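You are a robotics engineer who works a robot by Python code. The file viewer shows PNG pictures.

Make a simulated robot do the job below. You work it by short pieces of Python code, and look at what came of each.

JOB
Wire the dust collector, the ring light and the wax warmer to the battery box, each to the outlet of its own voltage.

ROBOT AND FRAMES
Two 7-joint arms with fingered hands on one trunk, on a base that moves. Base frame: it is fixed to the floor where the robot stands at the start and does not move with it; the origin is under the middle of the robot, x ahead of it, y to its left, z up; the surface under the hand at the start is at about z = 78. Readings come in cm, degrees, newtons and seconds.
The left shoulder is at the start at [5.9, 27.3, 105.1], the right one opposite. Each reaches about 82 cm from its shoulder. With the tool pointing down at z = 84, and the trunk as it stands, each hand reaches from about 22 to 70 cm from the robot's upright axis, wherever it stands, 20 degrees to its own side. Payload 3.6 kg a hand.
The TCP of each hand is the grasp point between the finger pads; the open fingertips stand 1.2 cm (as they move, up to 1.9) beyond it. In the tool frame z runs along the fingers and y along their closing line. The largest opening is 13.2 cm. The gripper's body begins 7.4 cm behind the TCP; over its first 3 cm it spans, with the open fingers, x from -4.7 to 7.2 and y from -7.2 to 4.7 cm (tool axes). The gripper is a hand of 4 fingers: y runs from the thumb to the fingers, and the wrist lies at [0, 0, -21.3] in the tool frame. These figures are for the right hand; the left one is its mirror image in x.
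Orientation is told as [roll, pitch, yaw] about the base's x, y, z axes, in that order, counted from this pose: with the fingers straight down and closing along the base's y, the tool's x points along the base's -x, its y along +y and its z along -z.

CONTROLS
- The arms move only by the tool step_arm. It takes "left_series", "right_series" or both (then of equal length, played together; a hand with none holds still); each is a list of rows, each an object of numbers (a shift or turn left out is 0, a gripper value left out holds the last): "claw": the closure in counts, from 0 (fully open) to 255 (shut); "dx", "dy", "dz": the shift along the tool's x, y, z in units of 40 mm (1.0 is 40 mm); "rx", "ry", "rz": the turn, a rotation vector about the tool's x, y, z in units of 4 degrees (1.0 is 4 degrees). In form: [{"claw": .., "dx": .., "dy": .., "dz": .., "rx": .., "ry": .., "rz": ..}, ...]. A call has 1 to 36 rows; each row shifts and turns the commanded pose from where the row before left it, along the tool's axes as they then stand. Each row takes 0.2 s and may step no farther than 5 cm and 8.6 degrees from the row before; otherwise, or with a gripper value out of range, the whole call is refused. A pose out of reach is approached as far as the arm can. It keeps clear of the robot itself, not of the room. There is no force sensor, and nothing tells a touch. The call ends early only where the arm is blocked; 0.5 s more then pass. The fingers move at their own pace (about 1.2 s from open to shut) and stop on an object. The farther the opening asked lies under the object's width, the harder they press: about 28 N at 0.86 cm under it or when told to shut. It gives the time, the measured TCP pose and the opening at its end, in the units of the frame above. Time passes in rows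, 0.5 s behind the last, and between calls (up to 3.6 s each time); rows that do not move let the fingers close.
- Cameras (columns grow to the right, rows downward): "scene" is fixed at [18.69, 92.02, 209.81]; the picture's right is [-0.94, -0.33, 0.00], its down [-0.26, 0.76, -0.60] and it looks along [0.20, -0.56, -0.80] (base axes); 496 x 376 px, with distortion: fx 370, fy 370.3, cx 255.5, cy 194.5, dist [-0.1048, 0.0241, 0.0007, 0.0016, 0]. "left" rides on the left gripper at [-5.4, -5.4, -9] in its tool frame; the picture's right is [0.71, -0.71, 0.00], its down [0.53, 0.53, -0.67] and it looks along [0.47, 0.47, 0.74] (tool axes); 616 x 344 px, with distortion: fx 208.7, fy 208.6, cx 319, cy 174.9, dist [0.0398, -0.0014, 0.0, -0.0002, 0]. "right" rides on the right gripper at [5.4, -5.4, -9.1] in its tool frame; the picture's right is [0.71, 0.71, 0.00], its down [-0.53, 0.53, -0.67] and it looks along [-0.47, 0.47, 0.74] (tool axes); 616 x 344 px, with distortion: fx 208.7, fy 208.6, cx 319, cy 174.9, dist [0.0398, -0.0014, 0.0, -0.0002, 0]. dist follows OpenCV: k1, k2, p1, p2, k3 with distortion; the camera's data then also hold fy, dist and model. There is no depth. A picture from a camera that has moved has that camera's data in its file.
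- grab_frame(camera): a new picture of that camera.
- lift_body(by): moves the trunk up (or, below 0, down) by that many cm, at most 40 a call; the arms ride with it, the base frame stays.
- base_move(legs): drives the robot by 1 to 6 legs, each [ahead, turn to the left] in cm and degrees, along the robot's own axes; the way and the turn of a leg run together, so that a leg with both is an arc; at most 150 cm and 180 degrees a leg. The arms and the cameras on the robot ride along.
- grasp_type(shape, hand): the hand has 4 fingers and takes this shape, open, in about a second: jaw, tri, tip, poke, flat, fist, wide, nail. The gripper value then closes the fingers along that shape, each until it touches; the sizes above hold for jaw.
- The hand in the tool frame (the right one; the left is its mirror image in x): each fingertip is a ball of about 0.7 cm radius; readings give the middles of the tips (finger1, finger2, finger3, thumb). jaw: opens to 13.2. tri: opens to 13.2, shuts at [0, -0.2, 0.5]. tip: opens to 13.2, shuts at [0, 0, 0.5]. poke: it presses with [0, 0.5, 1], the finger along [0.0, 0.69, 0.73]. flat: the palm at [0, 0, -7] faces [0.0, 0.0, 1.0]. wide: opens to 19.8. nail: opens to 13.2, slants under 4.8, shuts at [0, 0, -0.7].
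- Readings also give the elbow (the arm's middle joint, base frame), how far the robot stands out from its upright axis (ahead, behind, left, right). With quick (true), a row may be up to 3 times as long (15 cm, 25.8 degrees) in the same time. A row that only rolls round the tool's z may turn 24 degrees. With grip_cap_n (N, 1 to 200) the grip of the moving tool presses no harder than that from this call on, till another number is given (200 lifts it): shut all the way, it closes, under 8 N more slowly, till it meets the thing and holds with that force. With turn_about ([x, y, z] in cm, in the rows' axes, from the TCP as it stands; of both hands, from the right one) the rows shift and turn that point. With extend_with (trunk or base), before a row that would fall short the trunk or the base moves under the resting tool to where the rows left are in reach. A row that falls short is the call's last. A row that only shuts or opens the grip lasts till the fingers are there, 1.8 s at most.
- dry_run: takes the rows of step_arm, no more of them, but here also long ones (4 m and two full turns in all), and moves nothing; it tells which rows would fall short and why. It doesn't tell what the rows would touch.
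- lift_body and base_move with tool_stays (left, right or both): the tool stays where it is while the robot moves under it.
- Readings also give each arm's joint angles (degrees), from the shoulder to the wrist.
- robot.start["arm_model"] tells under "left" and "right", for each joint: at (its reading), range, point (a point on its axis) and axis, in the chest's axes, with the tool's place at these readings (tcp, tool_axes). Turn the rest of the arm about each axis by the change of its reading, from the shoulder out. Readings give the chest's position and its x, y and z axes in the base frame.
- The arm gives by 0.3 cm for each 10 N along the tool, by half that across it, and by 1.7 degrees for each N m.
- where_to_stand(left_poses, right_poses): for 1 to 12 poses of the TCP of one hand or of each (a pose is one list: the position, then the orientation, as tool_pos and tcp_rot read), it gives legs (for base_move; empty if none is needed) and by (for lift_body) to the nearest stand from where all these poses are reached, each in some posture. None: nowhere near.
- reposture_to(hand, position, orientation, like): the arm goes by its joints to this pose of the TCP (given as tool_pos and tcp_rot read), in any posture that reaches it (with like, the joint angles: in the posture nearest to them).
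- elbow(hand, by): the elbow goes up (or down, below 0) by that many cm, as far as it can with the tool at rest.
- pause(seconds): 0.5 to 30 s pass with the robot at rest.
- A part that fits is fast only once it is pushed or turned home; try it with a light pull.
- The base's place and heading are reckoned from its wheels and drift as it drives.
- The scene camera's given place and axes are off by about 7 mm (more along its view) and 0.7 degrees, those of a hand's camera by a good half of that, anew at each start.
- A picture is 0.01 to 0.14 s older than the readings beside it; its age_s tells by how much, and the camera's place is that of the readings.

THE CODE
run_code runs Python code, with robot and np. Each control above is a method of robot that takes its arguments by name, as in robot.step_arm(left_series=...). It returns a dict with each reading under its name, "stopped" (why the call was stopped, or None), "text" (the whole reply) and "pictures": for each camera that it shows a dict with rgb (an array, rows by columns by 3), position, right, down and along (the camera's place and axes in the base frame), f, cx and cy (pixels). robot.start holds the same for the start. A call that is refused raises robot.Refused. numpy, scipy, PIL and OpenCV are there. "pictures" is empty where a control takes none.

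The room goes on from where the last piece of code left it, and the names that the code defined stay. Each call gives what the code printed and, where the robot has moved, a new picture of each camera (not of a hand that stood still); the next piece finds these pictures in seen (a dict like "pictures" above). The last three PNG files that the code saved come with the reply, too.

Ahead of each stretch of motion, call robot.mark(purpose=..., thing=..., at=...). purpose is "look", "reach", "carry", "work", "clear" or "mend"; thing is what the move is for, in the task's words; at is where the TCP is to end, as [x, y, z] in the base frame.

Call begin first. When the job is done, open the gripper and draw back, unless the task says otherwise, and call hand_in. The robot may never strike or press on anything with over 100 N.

Request:
begin()

```text
The code runs in /workdir/runs/start0.
clock: 0.0
left_tool_pos: [40.91, 40.12, 112.04]
left_tcp_rot: [0.0, 0.0, -0.1]
left_grip_width: 13.2
left_shape: jaw
left_fingertips: [[-7.3, -0.06, 0.5], [0.02, 7.27, 0.54], [7.28, 0.1, 0.48], [-0.06, -7.29, 0.48]]
left_joint angles: [125.0, 86.9, -84.1, 89.2, -61.5, 115.2, -56.4]
left_elbow: [18.28, 52.03, 120.01]
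right_tool_pos: [41.86, -0.79, 114.55]
right_tcp_rot: [0.0, 0.1, -0.1]
right_grip_width: 13.19
right_shape: jaw
right_fingertips: [[7.16, -0.01, 0.57], [0.07, 7.18, 0.51], [-7.24, 0.02, 0.55], [-0.05, -7.33, 0.48]]
right_joint angles: [126.8, 27.6, -62.2, 63.0, 115.4, -115.2, -17.0]
right_elbow: [31.72, -24.41, 122.59]
trunk travel left (down, up): [-30.0, 37.6]
robot x, y, heading: [0.12, -0.14, 0.0]
stands out: [49.9, 25.0, 59.1, 33.8]
chest position: [2.09, 0.0, 102.26]
chest axes: [[0.9954, 0.0, -0.0963], [0.0, 1.0, -0.0001], [0.0963, 0.0001, 0.9954]]
at 0 s; pictures: scene, right, left
```

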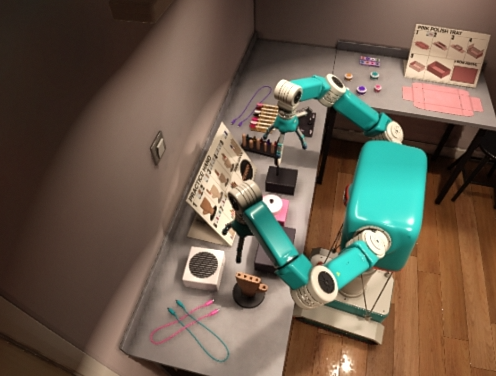

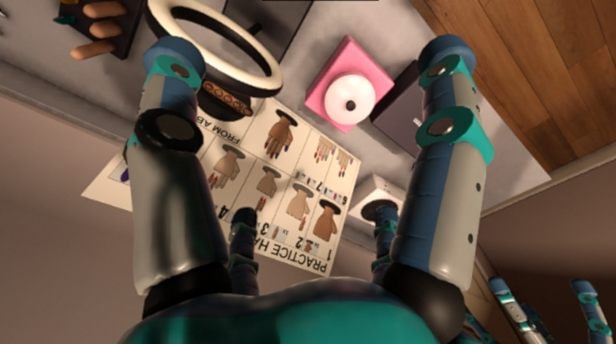

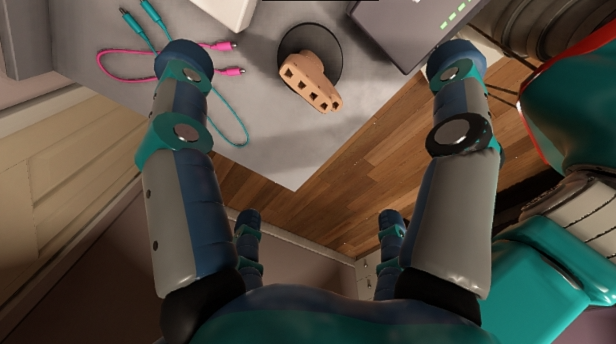

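```python
import cv2, json
from PIL import Image
print(robot.start.keys())
P=robot.start['pictures']
for k,v in P.items():
    print(k,{a:(b if a!='rgb' else b.shape) for a,b in v.items()})
def up(img,name,s=3,box=None):
    if box: img=img[box[1]:box[3],box[0]:box[2]]
    im=cv2.resize(img,None,fx=s,fy=s,interpolation=cv2.INTER_CUBIC)
    Image.fromarray(im).save(name)
up(P['scene']['rgb'],'s.png',4,(110,60,360,376))
up(P['left']['rgb'],'l.png',2.5)
up(P['right']['rgb'],'r.png',2.5)
print(robot.start['arm_model'])
print([m for m in dir(robot) if not m.startswith('_')])
```

```text
dict_keys(['stopped', 'text', 'clock', 'left_tool_pos', 'left_tcp_rot', 'left_grip_width', 'left_shape', 'left_fingertips', 'left_joint angles', 'left_elbow', 'right_tool_pos', 'right_tcp_rot', 'right_grip_width', 'right_shape', 'right_fingertips', 'right_joint angles', 'right_elbow', 'trunk travel left (down, up)', 'robot x, y, heading', 'stands out', 'chest position', 'chest axes', 'pictures', 'arm_model'])
scene {'position': array([ 18.69,  92.02, 209.81]), 'right': array([-0.9443, -0.3291,  0.    ]), 'down': array([-0.2643,  0.7584, -0.5958]), 'along': array([ 0.1961, -0.5626, -0.8031]), 'f': 370.0, 'cx': 255.5, 'cy': 194.5, 'fy': 370.3, 'dist': array([-0.1048,  0.0241,  0.0007,  0.0016,  0.    ]), 'model': 'radial', 'age_s': 0.097, 'rgb': (376, 496, 3)}
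right {'position': array([ 36.41,  -6.26, 123.58]), 'right': array([-0.7075,  0.7067,  0.0013]), 'down': array([0.5269, 0.5264, 0.6674]), 'along': array([ 0.4709,  0.4728, -0.7448]), 'f': 208.7, 'cx': 319.0, 'cy': 174.9, 'fy': 208.6, 'dist': array([ 0.0398, -0.0014,  0.    , -0.0002,  0.    ]), 'model': 'radial', 'age_s': 0.026, 'rgb': (344, 616, 3)}
left {'position': array([ 46.46,  34.46, 121.13]), 'right': array([-0.7075, -0.7067,  0.0011]), 'down': array([-0.5253,  0.5268,  0.6682]), 'along': array([-0.4728,  0.4721, -0.7439]), 'f': 208.7, 'cx': 319.0, 'cy': 174.9, 'fy': 208.6, 'dist': array([ 0.0398, -0.0014,  0.    , -0.0002,  0.    ]), 'model': 'radial', 'age_s': 0.036, 'rgb': (344, 616, 3)}
{'left': {'at': [125.01, 86.89, -84.1, 89.22, -61.45, 115.23, -56.35], 'range': [[-66.0, 170.0], [-23.0, 147.0], [-147.0, 147.0], [2.0, 144.0], [-164.0, 164.0], [-115.0, 115.0], [-172.0, 172.0]], 'point': [[1.89, 21.45, 0.14], [3.54, 27.32, 3.17], [6.19, 35.16, 7.55], [14.44, 51.94, 19.19], [21.77, 49.79, 25.11], [35.65, 39.97, 34.84], [36.18, 39.97, 29.36]], 'axis': [[0.0003, -0.9553, -0.2956], [-0.5744, -0.2421, 0.7819], [-0.2837, -0.8372, -0.4676], [0.6504, 0.1904, -0.7354], [-0.7084, 0.5013, -0.4968], [0.5516, 0.8324, 0.0534], [-0.0963, 0.0, 0.9954]], 'slides': [False, False, False, False, False, False, False], 'tcp': [37.7, 39.97, 13.65], 'tool_axes': [[-0.9954, 0.0001, -0.0963], [0.0001, 1.0, 0.0], [0.0963, 0.0, -0.9954]]}, 'right': {'at': [126.81, 27.58, -62.24, 63.02, 115.37, -115.22, -17.02], 'range': [[-66.0, 170.0], [-23.0, 147.0], [-147.0, 147.0], [2.0, 144.0], [-164.0, 164.0], [-115.0, 115.0], [-172.0, 172.0]], 'point': [[1.89, -21.46, 0.14], [3.5, -27.32, 3.21], [10.87, -27.3, 8.99], [27.61, -24.43, 23.02], [31.9, -17.74, 28.52], [36.25, -0.79, 37.32], [36.78, -0.79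, 31.85]], 'axis': [[-0.0003, -0.9554, 0.2955], [0.5999, -0.2365, -0.7643], [0.7869, 0.0018, 0.6171], [-0.5982, -0.2433, 0.7635], [0.222, 0.8652, 0.4496], [0.952, -0.2919, 0.0917], [0.0959, 0.0002, -0.9954]], 'slides': [False, False, False, False, False, False, False], 'tcp': [38.29, -0.79, 16.13], 'tool_axes': [[-0.9954, -0.0008, -0.0959], [-0.0008, 1.0, 0.0001], [0.0959, 0.0002, -0.9954]]}}
['Refused', 'start']
at 0 s; pictures: s.png, l.png, r.png
```

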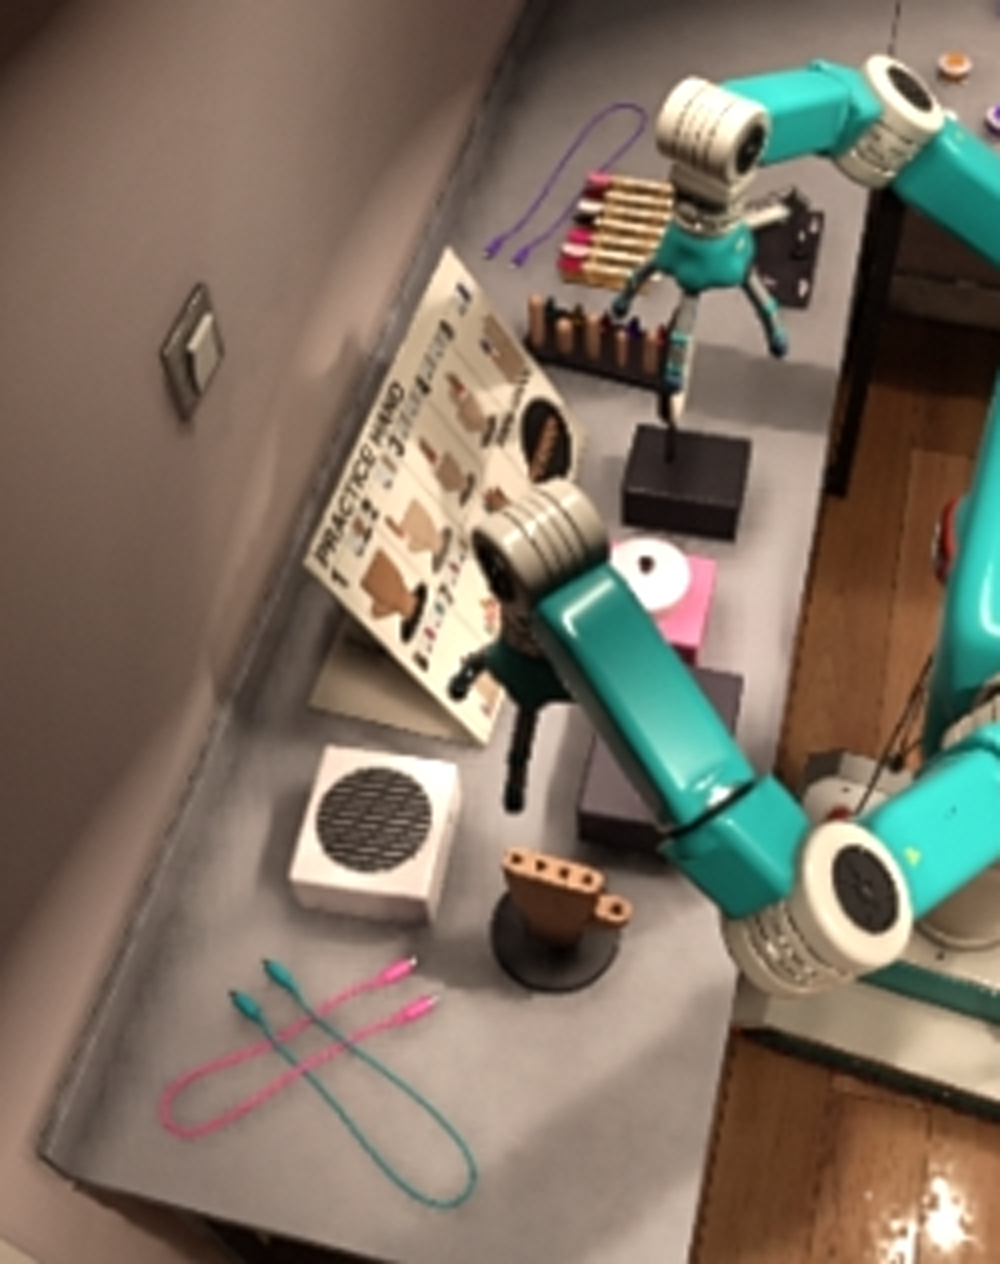

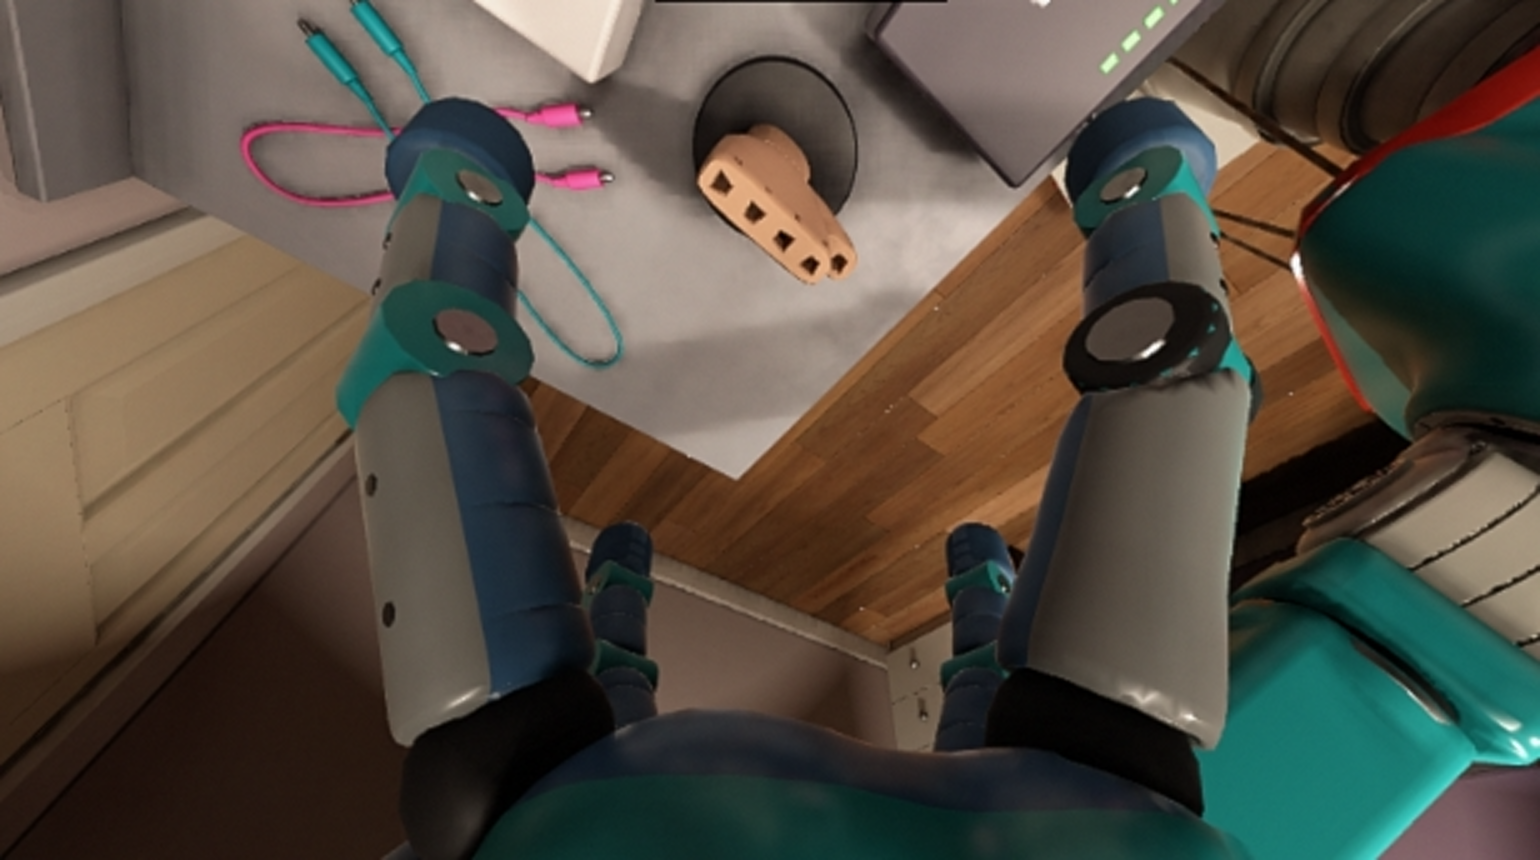

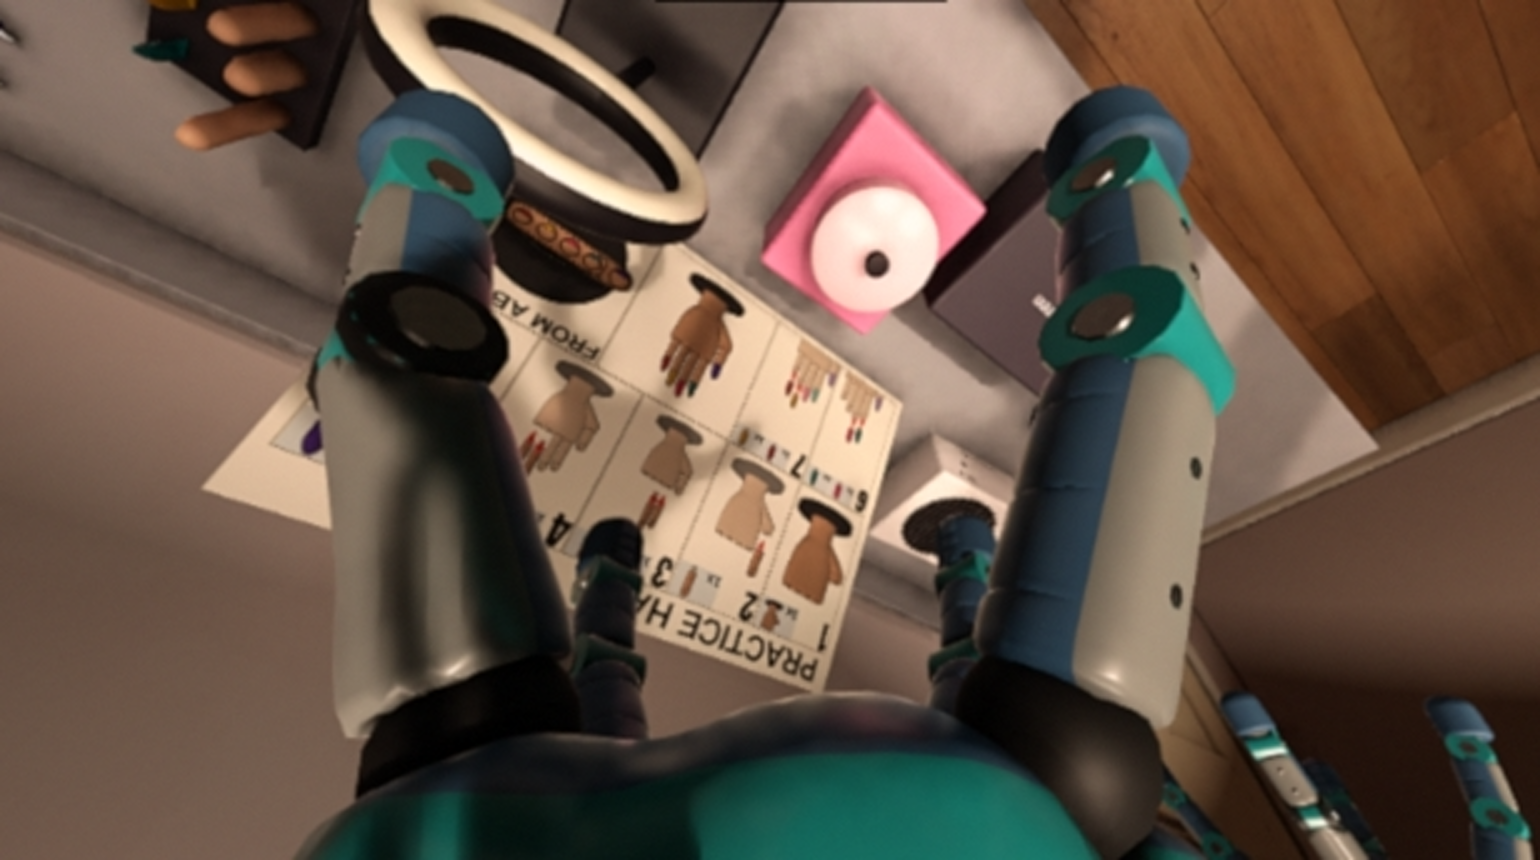

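```python
from scipy.spatial.transform import Rotation as Rot
def K_of(c): return np.array([[c['f'],0,c['cx']],[0,c.get('fy',c['f']),c['cy']],[0,0,1.]])
def Rc(c): return np.array([c['right'],c['down'],c['along']],float)
def ray(c,u,v):
    p=cv2.undistortPointsIter(np.array([[[u,v]]],float),K_of(c),np.array(c['dist'],float),None,None,(3,100,1e-9))[0,0]
    d=Rc(c).T@np.array([p[0],p[1],1.]); return np.array(c['position'],float),d/np.linalg.norm(d)
def onz(c,u,v,z):
    o,d=ray(c,u,v); return o+d*(z-o[2])/d[2]
def onplane(c,u,v,p,n):
    o,d=ray(c,u,v); return o+d*np.dot(np.array(p)-o,n)/np.dot(d,n)
def proj(c,X):
    X=np.atleast_2d(np.array(X,float)); Y=(X-np.array(c['position']))@Rc(c).T
    p,_=cv2.projectPoints(Y,np.zeros(3),np.zeros(3),K_of(c),np.array(c['dist'],float)); return p[:,0]
def tri(obs):
    A=np.zeros((3,3));b=np.zeros(3);rs=[]
    for c,u,v in obs:
        o,d=ray(c,u,v);M=np.eye(3)-np.outer(d,d);A+=M;b+=M@o;rs.append((o,M))
    X=np.linalg.solve(A,b); return X,[round(float(np.linalg.norm(M@(X-o))),2) for o,M in rs]
np.set_printoptions(precision=2,suppress=True,linewidth=160)
S0,L0,R0=P['scene'],P['left'],P['right']
def s(u,v): return (110+u/4-0.375,60+v/4-0.375)
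def h(u,v): return (u/2.5-0.3,v/2.5-0.3)
for n,a,b in [('pink1 tip',s(415,960),h(590,113)),('pink2 tip',s(436,1000),h(610,178)),('teal1 tip',s(265,962),h(352,0)),('teal2 tip',s(232,993),h(303,22)),('dust corner',s(430,900),h(595,80)),('bat corner',s(580,812),h(870,35))]:
    print(n,tri([(S0,*a),(L0,*b)]), onz(S0,*a,78.5),onz(L0,*b,78.5))
for n,a,b in [('wax knob',s(646,565),h(877,264)),('wax corner',s(716,560),h(870,88)),('poster top',s(305,565),h(820,690)),('poster top2',s(447,247),h(205,487)),('poster bot',s(485,745),h(903,402)),('dust c',s(460,762),h(935,437))]:
    print(n,tri([(S0,*a),(R0,*b)]))
for n,a,z in [('purple1',s(487,256),78.5),('purple2',s(514,266),78.5),('purple loop',s(630,103),78.5),('front edge',s(690,1260),78),('front edge',s(825,480),78),('back',s(45,1155),78),('bat top',s(742,675),83),('ring base',s(752,438),83),('ring base',s(638,425),83),('ring base',s(740,507),83),('ring base',s(623,490),83)]:
    print(n,onz(S0,*a,z))
```

```text
pink1 tip (array([50.48, 50.4 , 77.64]), [0.69, 0.69]) [49.58 50.58 78.5 ] [51.07 50.25 78.5 ]
pink2 tip (array([47.27, 53.22, 77.32]), [0.72, 0.72]) [46.32 53.43 78.5 ] [47.93 52.92 78.5 ]
teal1 tip (array([63.27, 55.33, 78.4 ]), [0.63, 0.63]) [62.57 55.47 78.5 ] [63.91 55.33 78.5 ]
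teal2 tip (array([65.09, 58.9 , 77.96]), [0.73, 0.73]) [64.13 59.18 78.5 ] [65.64 58.65 78.5 ]
dust corner (array([50.26, 46.52, 83.39]), [0.91, 0.91]) [50.52 44.67 78.5 ] [51.78 48.32 78.5 ]
bat corner (array([40.35, 33.33, 81.68]), [0.83, 0.83]) [40.21 31.35 78.5 ] [40.62 33.74 78.5 ]
wax knob (array([42.22,  8.16, 88.95]), [0.97, 0.97])
wax corner (array([36.46,  1.2 , 83.  ]), [0.91, 0.91])
poster top (array([ 67.45,  28.18, 103.95]), [0.6, 0.6])
poster top2 (array([ 70.21, -12.6 , 105.28]), [0.31, 0.31])
poster bot (array([52.55, 27.06, 77.9 ]), [0.73, 0.73])
dust c (array([52.68, 31.28, 80.93]), [0.02, 0.02])
purple1 [ 77.6  -38.98  78.5 ]
purple2 [ 73.61 -38.36  78.5 ]
purple loop [ 70.08 -75.57  78.5 ]
front edge [18.11 66.99 78.  ]
front edge [ 27.54 -17.44  78.  ]
back [73.24 77.92 78.  ]
bat top [29.13 13.89 83.  ]
ring base [ 36.42 -16.49  83.  ]
ring base [ 49.14 -14.08  83.  ]
ring base [35.06 -6.55 83.  ]
ring base [47.79 -4.6  83.  ]
at 0 s; pictures: none, as the robot has not moved
```

```python
def grab(cam,n=1):
    acc=None
    for i in range(n):
        r=robot.grab_frame(camera=cam); c=r['pictures'][cam]
        acc=c['rgb'].astype(float) if acc is None else acc+c['rgb']
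    c=dict(c); c['rgb']=np.clip(acc/n+.5,0,255).astype(np.uint8); return c
S0=grab('scene',8);L0=grab('left',8);R0=grab('right',8)
def gam(img,g=0.6): return (255*(img/255.)**g).astype(np.uint8)
up(gam(S0['rgb']),'s.png',8,(170,150,320,310))
up(gam(R0['rgb']),'r.png',6,(280,0,520,230))
def ortho(c,z,x0,x1,y0,y1,ppc=12):
    xs=np.arange(x1,x0,-1/ppc);ys=np.arange(y1,y0,-1/ppc)
    X,Y=np.meshgrid(xs,ys,indexing='ij')
    Pw=np.stack([X.ravel(),Y.ravel(),np.full(X.size,z)],1)
    uv=proj(c,Pw).astype(np.float32)
    dep=(Pw-c['position'])@np.array(c['along'])
    uv[dep<=0.25*np.linalg.norm(Pw-c['position'],axis=1)]=-10
    uv=uv.reshape(*X.shape,2)
    im=cv2.remap(c['rgb'],uv[...,0],uv[...,1],cv2.INTER_CUBIC)
    return im
def grid(im,x0,x1,y0,y1,ppc=12,st=10):
    im=im.copy()
    for x in np.arange(np.ceil(x0/st)*st,x1,st):
        r=int((x1-x)*ppc); cv2.line(im,(0,r),(im.shape[1],r),(255,255,0),1); cv2.putText(im,'%g'%x,(2,r-2),0,0.5,(255,255,0),1)
    for y in np.arange(np.ceil(y0/st)*st,y1,st):
        r=int((y1-y)*ppc); cv2.line(im,(r,0),(r,im.shape[0]),(255,255,0),1); cv2.putText(im,'%g'%y,(r+2,14),0,0.5,(255,255,0),1)
    return im
Image.fromarray(grid(ortho(S0,78,10,95,-90,90,8),10,95,-90,90,8)).save('o.png')
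```

```text
at 0 s; pictures: s.png, r.png, o.png
```

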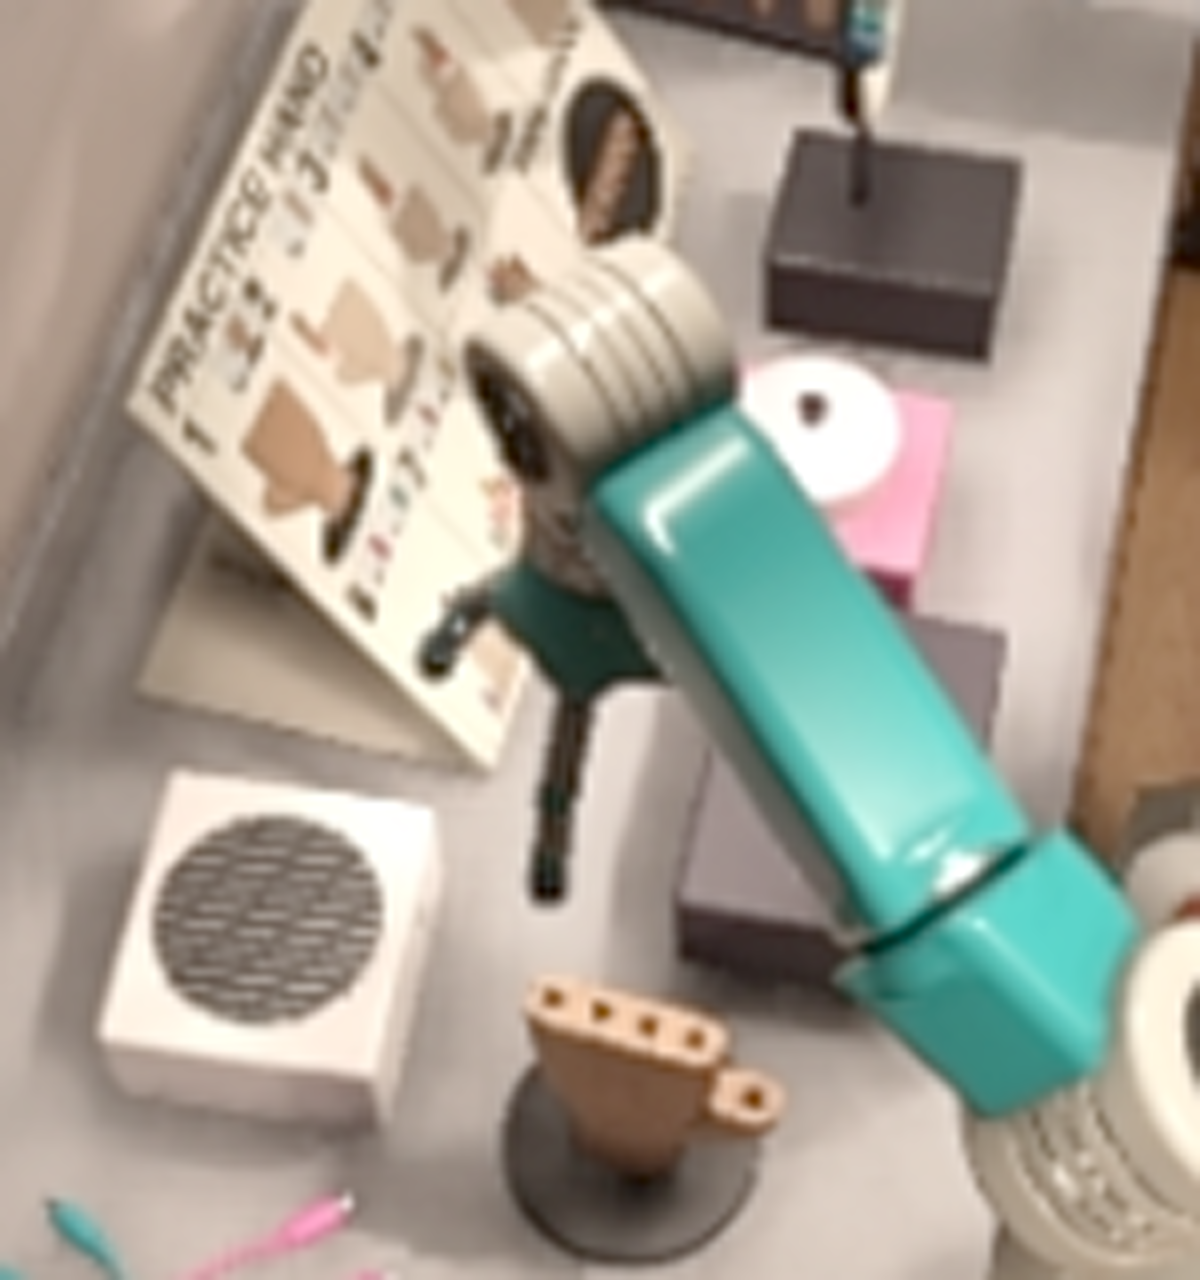

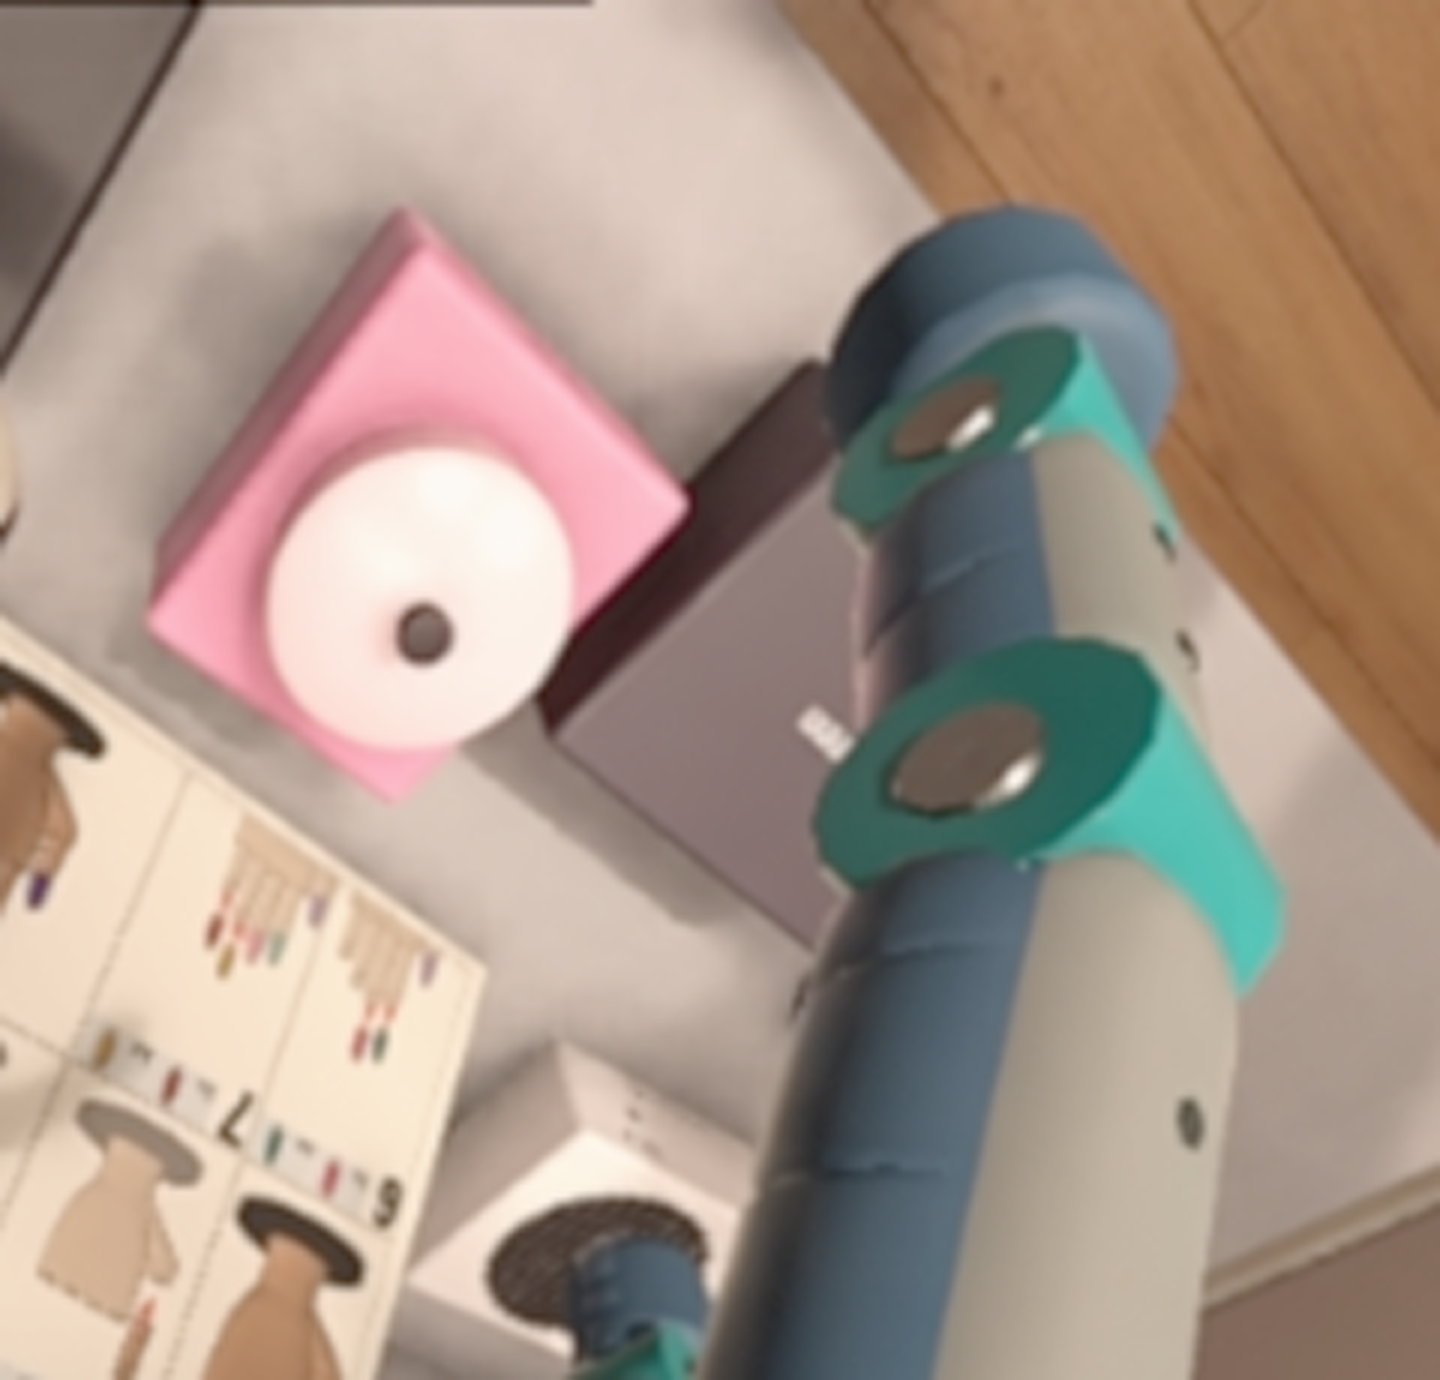

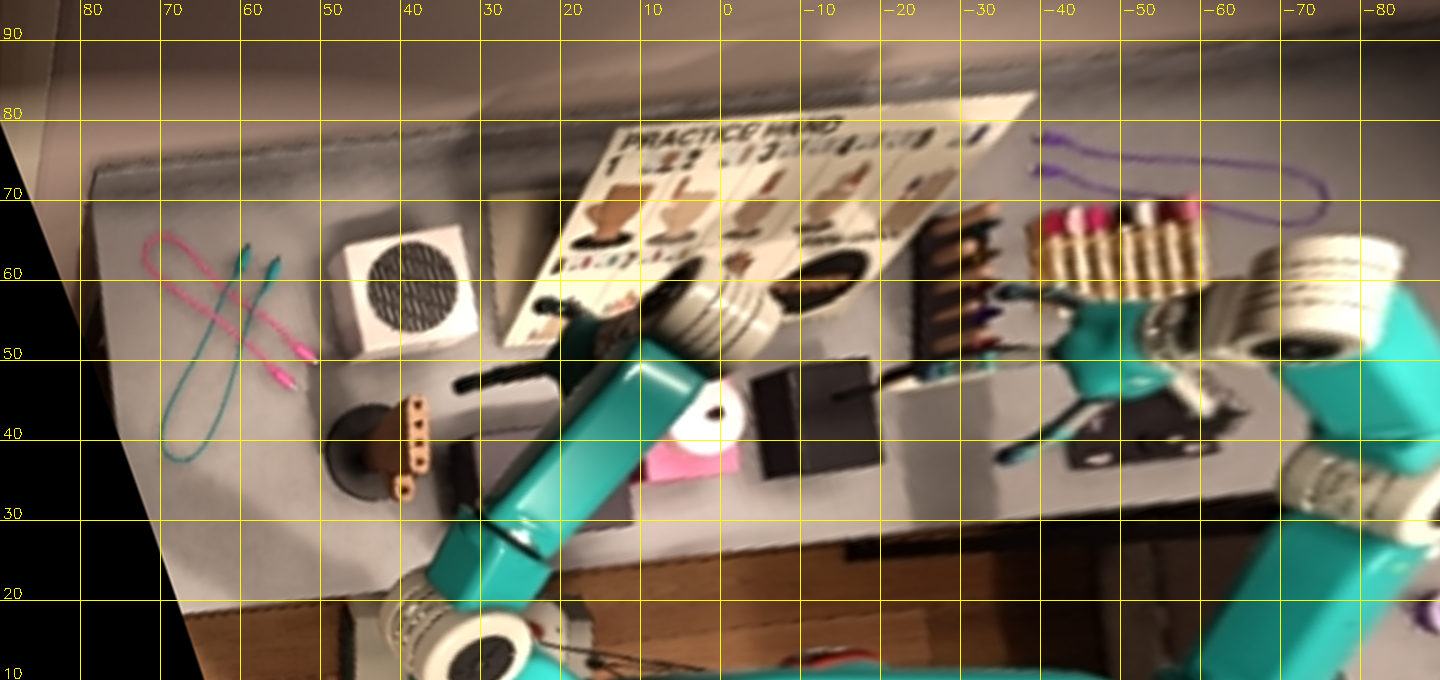

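```python
from scipy.spatial.transform import Slerp
from scipy.interpolate import CubicSpline, PchipInterpolator
RT0=np.diag([-1.,1,-1])
def Rof(rpy): return Rot.from_euler('xyz',rpy,degrees=True).as_matrix()@RT0
def rpyof(R): return Rot.from_matrix(R@RT0).as_euler('xyz',degrees=True)
ST=dict(robot.start)
def upd(r):
    for k,v in r.items():
        if k not in('pictures','text'): ST[k]=v
    return r
def pose(hn): return np.array(ST[hn+'_tool_pos'],float),Rof(ST[hn+'_tcp_rot'])
def rows_from(poses,claws=None):
    rows=[]
    for i in range(1,len(poses)):
        p0,R0_=poses[i-1];p1,R1=poses[i]
        d=R0_.T@(p1-p0)/4; r=Rot.from_matrix(R0_.T@R1).as_rotvec(degrees=True)/4
        row=dict(dx=float(d[0]),dy=float(d[1]),dz=float(d[2]),rx=float(r[0]),ry=float(r[1]),rz=float(r[2]))
        if claws is not None and claws[i] is not None: row['claw']=float(claws[i])
        rows.append(row)
    return rows
def path(hn,wps,step=3.5,astep=7.0,n=None,start=None):
    # wps: list of (pos, rpy) ; smooth curve through them, eased at both ends. yaw is taken unwrapped.
    p0,R0_=start if start is not None else pose(hn)
    e0=rpyof(R0_)
    Q=np.array([np.r_[p0,e0]]+[np.r_[np.array(p,float),np.array(e,float)] for p,e in wps])
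    if abs(Q[0,5]-Q[1,5])>abs(Q[0,5]-360-Q[1,5]) and Q[1,5]<-180+1e-6+90 and Q[0,5]>90: Q[0,5]-=360
    if abs(Q[0,5]-Q[1,5])>abs(Q[0,5]+360-Q[1,5]) and Q[1,5]>90 and Q[0,5]<-90: Q[0,5]+=360
    cost=lambda D:np.maximum(np.linalg.norm(D[:,:3],axis=1)/step,np.linalg.norm(D[:,3:],axis=1)/astep)
    t=np.r_[0,np.cumsum(cost(np.diff(Q,axis=0))+1e-6)]
    f=PchipInterpolator(t,Q) if len(Q)>2 else (lambda x:Q[0]+np.outer(x/t[-1],Q[1]-Q[0]))
    tt=np.linspace(0,t[-1],600);D=f(tt);sl=np.r_[0,np.cumsum(cost(np.diff(D,axis=0))+1e-9)]
    N=n or max(1,int(np.ceil(sl[-1]+(1.5 if sl[-1]>2 else 0))))
    w=np.ones(N)
    if N>=4: w[0]=0.55;w[-1]=0.35;w[-2]=0.75
    u=np.r_[0,np.cumsum(w)]/w.sum()*sl[-1]
    D=f(np.interp(u,sl,tt))
    return [(d[:3],Rof(d[3:])) for d in D]
def show(r):
    print('stopped',r.get('stopped'),'t',r.get('clock'))
    for hn in('left','right'):
        print(hn,r.get(hn+'_tool_pos'),r.get(hn+'_tcp_rot'),'w',r.get(hn+'_grip_width'),'q',r.get(hn+'_joint angles'),'el',r.get(hn+'_elbow'))
def dry(hn,wps,**k):
    r=robot.dry_run(**{hn+'_series':rows_from(path(hn,wps,**k))}); print(r['text']); return r
r=dry('right',[([31,-1,110],[0,0,-15]),([24,-1,98],[0,0,-30]),([24,-1,87],[0,0,-35])])
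print(r.keys())
r=dry('right',[([31,-1,110],[0,0,-15]),([24,-1,98],[0,0,-30]),([24,-1,88],[0,0,-35]),([21,22,88],[0,0,-35])])
for nm,l in [('teal',[[61.5,57.5,79.7,0,0,-150]]),('pink',[[51,53,79.7,0,0,0]]),('dust',[[48,35.5,82,0,0,-128]]),('bat',[[23,24,82,0,0,-128]]),('all',[[61.5,57.5,79.7,0,0,-150],[48,35.5,82,0,0,-128],[23,24,82,0,0,-128]])]:
    print(nm,robot.where_to_stand(left_poses=l)['text'])
print(robot.where_to_stand(right_poses=[[74,-41,79.7,0,0,45]])['text'])
print('leg',onz(S0,319,183,0))
```

```text
right hand would fall short: row 12, 13 (row 12: the arm would meet the robot's body; short by 1.9 cm and 1.0 degrees; the last pose is in reach with the trunk moved by 10.0 cm; with extend_with the robot looks for a place from which the rows are in reach)
right fingertips at the last pose, as now bent (base frame): [[18.0, 3.1, 86.5], [28.1, 4.9, 86.5], [29.9, -5.2, 86.5], [19.8, -7.0, 86.5]]
dict_keys(['stopped', 'text', 'right hand would fall short', 'right fingertips at the last pose, as now bent (base frame)', 'pictures'])
right hand would fall short: row 11, 12, 13, 14, 15, 16, 17, 18, 19 (row 11: the arm would meet the robot's body; short by 1.4 cm and 1.0 degrees; no clear posture reaches the last pose from here; with extend_with the robot looks for a place from which the rows are in reach)
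right fingertips at the last pose, as now bent (base frame): [[15.0, 26.1, 87.5], [25.0, 27.8, 87.5], [26.8, 17.8, 87.5], [16.7, 15.9, 87.5]]
teal legs: [[0.0, 26.6], [16.77, 0.0], [0.0, -26.6]]
by: 0.0
pink legs: [[7.5, 0.0]]
by: 0.0
dust legs: []
by: 0.0
bat legs: [[-7.5, 0.0]]
by: 0.0
all legs: [[0.0, 63.4], [16.77, 0.0], [0.0, -63.4]]
by: 10.0
legs: [[0.0, -26.6], [16.77, 0.0], [0.0, 41.6]]
by: 0.0
leg [ 29.89 -79.9    0.  ]
at 0 s; pictures: scene
```

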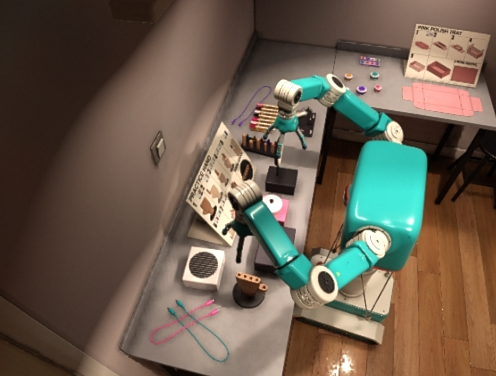

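```python
from scipy.optimize import least_squares
AM=robot.start['arm_model']
def fk(hn,q):
    m=AM[hn];R=np.eye(3);t=np.zeros(3);pts=[]
    for i in range(7):
        a=np.array(m['axis'][i]);a=a/np.linalg.norm(a);p=np.array(m['point'][i])
        pts.append(R@p+t)
        Ri=Rot.from_rotvec(a*np.radians(q[i]-m['at'][i])).as_matrix()
        t=R@(p-Ri@p)+t;R=R@Ri
    return R@np.array(m['tcp'])+t,R@np.array(m['tool_axes']).T,pts
CH0=(np.array(ST['chest position']),np.array(ST['chest axes']).T)
def chest_at(x,y,hd,dz=0):
    Rz=Rot.from_euler('z',hd,degrees=True).as_matrix(); return Rz@CH0[0]+[x,y,dz],Rz@CH0[1]
def chest_now(): return np.array(ST['chest position']),np.array(ST['chest axes']).T
def ik(hn,p,rpy,q0,ch,w=0.002):
    pc=ch[1].T@(np.array(p)-ch[0]);Rt=ch[1].T@Rof(rpy);rg=np.array(AM[hn]['range'])
    q0=np.clip(q0,rg[:,0]+1.1,rg[:,1]-1.1)
    def f(q):
        a,R,_=fk(hn,q); return np.r_[a-pc,Rot.from_matrix(R@Rt.T).as_rotvec()*30,w*(q-q0)*[1,1,1,1,1,1,0]]
    s_=least_squares(f,q0,bounds=(rg[:,0]+1,rg[:,1]-1))
    return s_.x,round(float(np.linalg.norm(s_.fun[:6])),2),ch[1]@fk(hn,s_.x)[2][3]+ch[0]
ch=chest_at(-8,27.3,-23.6)
qa=np.array(ST['left_joint angles']); qb=qa+[0,0,0,0,180,-2*qa[5],0]; 
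for nm,p,y in [('teal1',[61,56.5,80],-155),('teal2',[62.5,60,80],-155),('dust',[48,35.5,82],-128.6),('bat',[22,27,82],-128.6),('bat',[23,17,82],-128.6),('pink',[52,52.5,80],90),('wax',[32,6,82],-128.6)]:
    for q0 in (qa,qb):
        best=None
        for j7 in(-120,0,120):
            q1=q0.copy();q1[6]=j7;o=ik('left',p,[0,0,y],q1,ch)
            if best is None or o[1]<best[1]-0.01: best=o
        print(nm,np.round(best[0]),best[1],np.round(best[2]))
# ring top
for uv in [(372,20),(440,-0),(700,215),(560,60),(560,190)]:
    print(onplane(R0,*h(*uv),[44,-10,0],[0.994,0.11,0]))
print(onplane(S0,*s(678,330),[44,-10,0],[0.994,0.11,0]))
```

```text
teal1 [ 87.  80. -98.  69. -71.  73. 142.] 0.0 [ 35.  67. 109.]
teal1 [ 87.  80. -98.  69. 109. -73. -38.] 0.0 [ 35.  67. 109.]
teal2 [ 85.  79. -97.  61. -68.  74. 134.] 0.0 [ 35.  67. 108.]
teal2 [ 85.  79. -97.  61. 112. -74. -46.] 0.0 [ 35.  67. 108.]
dust [  95.   70.  -92.  103.  -80.   74. -145.] 0.0 [ 37.  61. 111.]
dust [ 95.  70. -92. 103. 100. -74.  35.] 0.0 [ 37.  61. 111.]
bat [ 98.  48. -84. 139. -88.  77. -84.] 0.0 [ 40.  49. 110.]
bat [ 98.  48. -84. 139.  92. -77.  96.] 0.0 [ 40.  49. 110.]
bat [102.  33. -84. 118. -85.  77. -90.] 0.0 [ 38.  41. 110.]
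bat [102.  33. -84. 118.  95. -77.  90.] 0.0 [ 38.  41. 110.]
pink [  91.   90. -100.   99.  -77.   69.   47.] 0.0 [ 32.  70. 111.]
pink [  91.   90. -100.   99.  103.  -69. -133.] 0.0 [ 32.  70. 111.]
wax [ 105.   20.  -87.   80.  -78.   78. -116.] 0.0 [ 35.  34. 109.]
wax [105.  20. -87.  80. 102. -78.  64.] 0.0 [ 35.  34. 109.]
[ 44.26 -12.37 107.64]
[ 44.3  -12.68 103.82]
[ 43.35  -4.11 104.79]
[ 44.02 -10.17 101.2 ]
[ 43.72  -7.48 109.32]
[ 43.8   -8.22 105.6 ]
at 0 s; pictures: none, as the robot has not moved
```

```python
foot=onz(R0,*h(648,65),83);print(foot)
nrm=np.array([0.994,0.11,0]);tan=np.array([-0.11,0.994,0])
for uv in [(372,20),(385,60),(420,95),(530,170),(600,205),(660,225),(700,215),(705,190),(680,150),(620,90),(550,40)]:
    p=onplane(R0,*h(*uv),foot-0.5*nrm,nrm);print(uv,p)
Image.fromarray(cv2.resize(gam(L0['rgb'])[0:130,70:280],None,fx=7,fy=7,interpolation=cv2.INTER_CUBIC)).save('l.png')
Image.fromarray(grid(ortho(L0,78.6,35,72,42,78,30),35,72,42,78,30,5)).save('o.png')
```

```text
[46.5  -9.42 83.  ]
(372, 20) [ 46.52 -14.13 103.06]
(385, 60) [ 46.39 -12.96 104.77]
(420, 95) [ 46.27 -11.83 105.32]
(530, 170) [ 45.93  -8.78 105.26]
(600, 205) [ 45.7   -6.71 104.41]
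(660, 225) [ 45.48  -4.74 102.81]
(700, 215) [45.34 -3.49 99.39]
(705, 190) [45.37 -3.69 96.32]
(680, 150) [45.57 -5.51 93.9 ]
(620, 90) [45.96 -9.09 92.51]
(550, 40) [ 46.31 -12.18  93.44]
at 0 s; pictures: l.png, o.png
```

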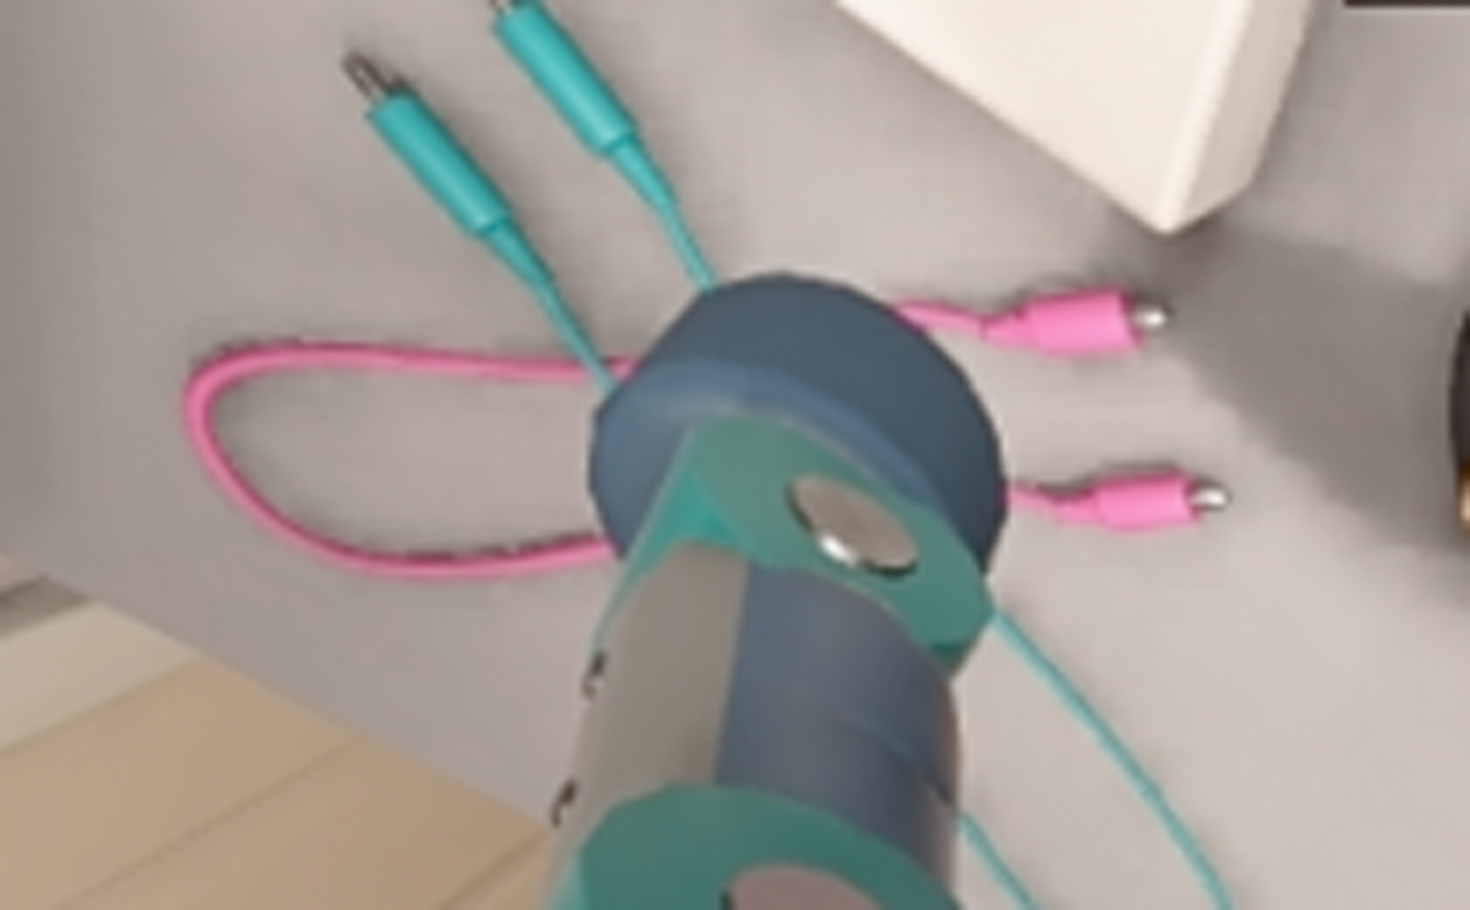

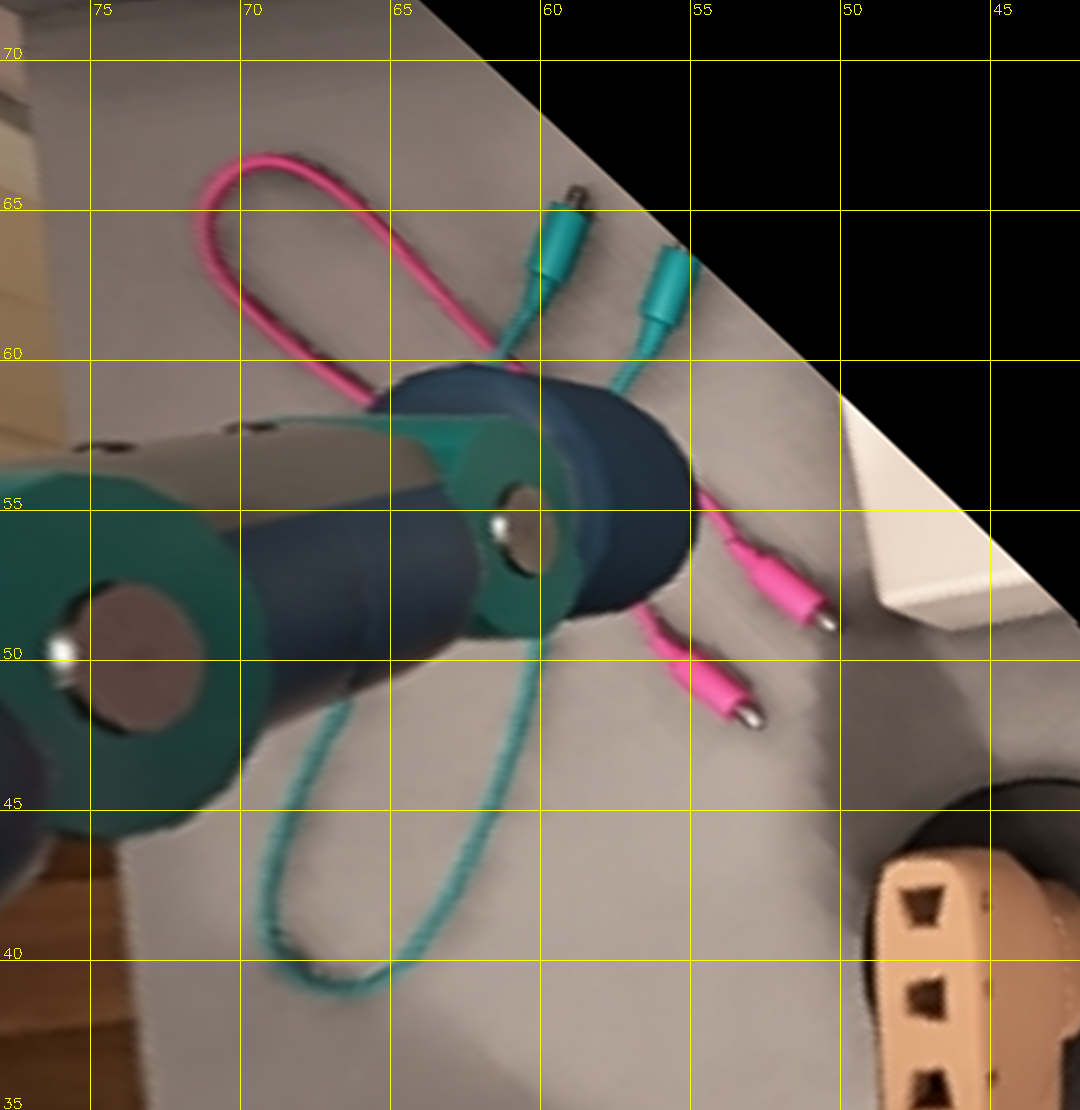

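```python
robot.mark(purpose='reach',thing='teal cable plug',at=[61,56.5,80])
r=upd(robot.base_move(legs=[[0,-73.5],[-28.5,0],[0,50]]));print(r['text'])
```

```text
clock: 7.8
left_tool_pos: [46.04, 47.63, 111.95]
left_tcp_rot: [-0.1, 0.1, -24.3]
left_grip_width: 13.2
left_shape: jaw
left_fingertips: [[-7.3, -0.06, 0.5], [0.02, 7.27, 0.54], [7.28, 0.1, 0.48], [-0.06, -7.29, 0.48]]
left_joint angles: [124.8, 86.9, -83.9, 89.2, -61.5, 115.3, -56.3]
left_elbow: [30.15, 67.68, 120.06]
right_tool_pos: [30.06, 10.29, 114.39]
right_tcp_rot: [0.0, 0.2, -24.3]
right_grip_width: 13.19
right_shape: jaw
right_fingertips: [[7.16, -0.01, 0.57], [0.07, 7.18, 0.51], [-7.24, 0.02, 0.55], [-0.05, -7.33, 0.48]]
right_joint angles: [126.8, 27.5, -62.1, 62.9, 115.3, -115.3, -17.0]
right_elbow: [11.06, -6.97, 122.38]
trunk travel left (down, up): [-30.0, 37.6]
robot x, y, heading: [-7.96, 28.37, -24.6]
stands out: [49.9, 25.5, 59.1, 33.8]
chest position: [-5.86, 27.35, 102.31]
chest axes: [[0.9069, -0.41, -0.0967], [0.412, 0.9112, 0.0], [0.0882, -0.0398, 0.9953]]
at 8 s; pictures: scene, right, left
```

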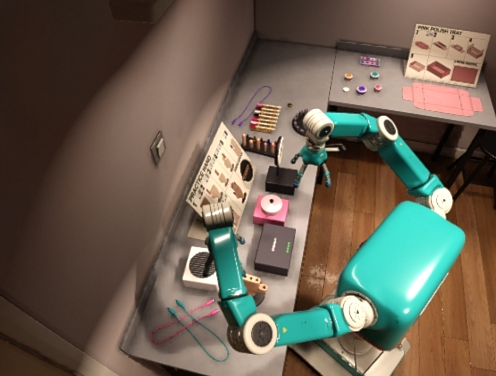

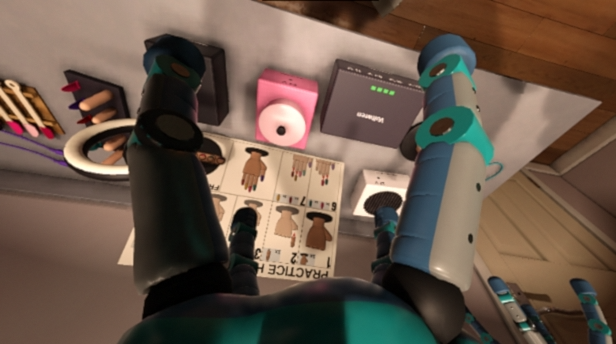

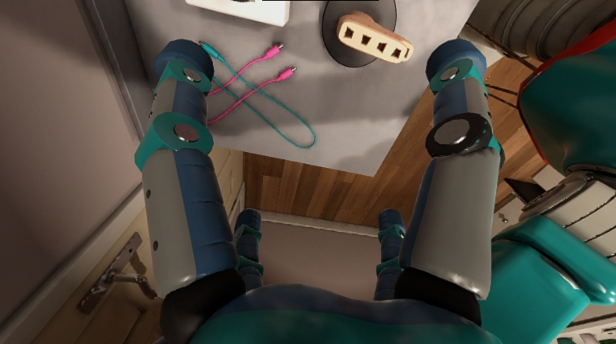

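```python
S1=grab('scene',8);L1=grab('left',8);R1=grab('right',12)
def zoom(c,name,box,s_=6,g=0.7,rot=False):
    im=cv2.resize(gam(c['rgb'],g)[box[1]:box[3],box[0]:box[2]],None,fx=s_,fy=s_,interpolation=cv2.INTER_CUBIC)
    # ticks in source pixels
    for u in range((box[0]//10+1)*10,box[2],10):
        x=int((u-box[0]+.5)*s_);cv2.line(im,(x,0),(x,8),(255,255,0),1)
        if u%20==0 or s_>=8: cv2.putText(im,str(u),(x-14,22),0,0.45,(255,255,0),1)
    for v in range((box[1]//10+1)*10,box[3],10):
        y=int((v-box[1]+.5)*s_);cv2.line(im,(0,y),(8,y),(255,255,0),1)
        if v%20==0 or s_>=8: cv2.putText(im,str(v),(10,y+4),0,0.45,(255,255,0),1)
    Image.fromarray(im).save(name)
zoom(R1,'r.png',(240,50,440,230),7)
zoom(S1,'s.png',(220,70,340,290),6)
```

```text
at 8 s; pictures: r.png, s.png
```

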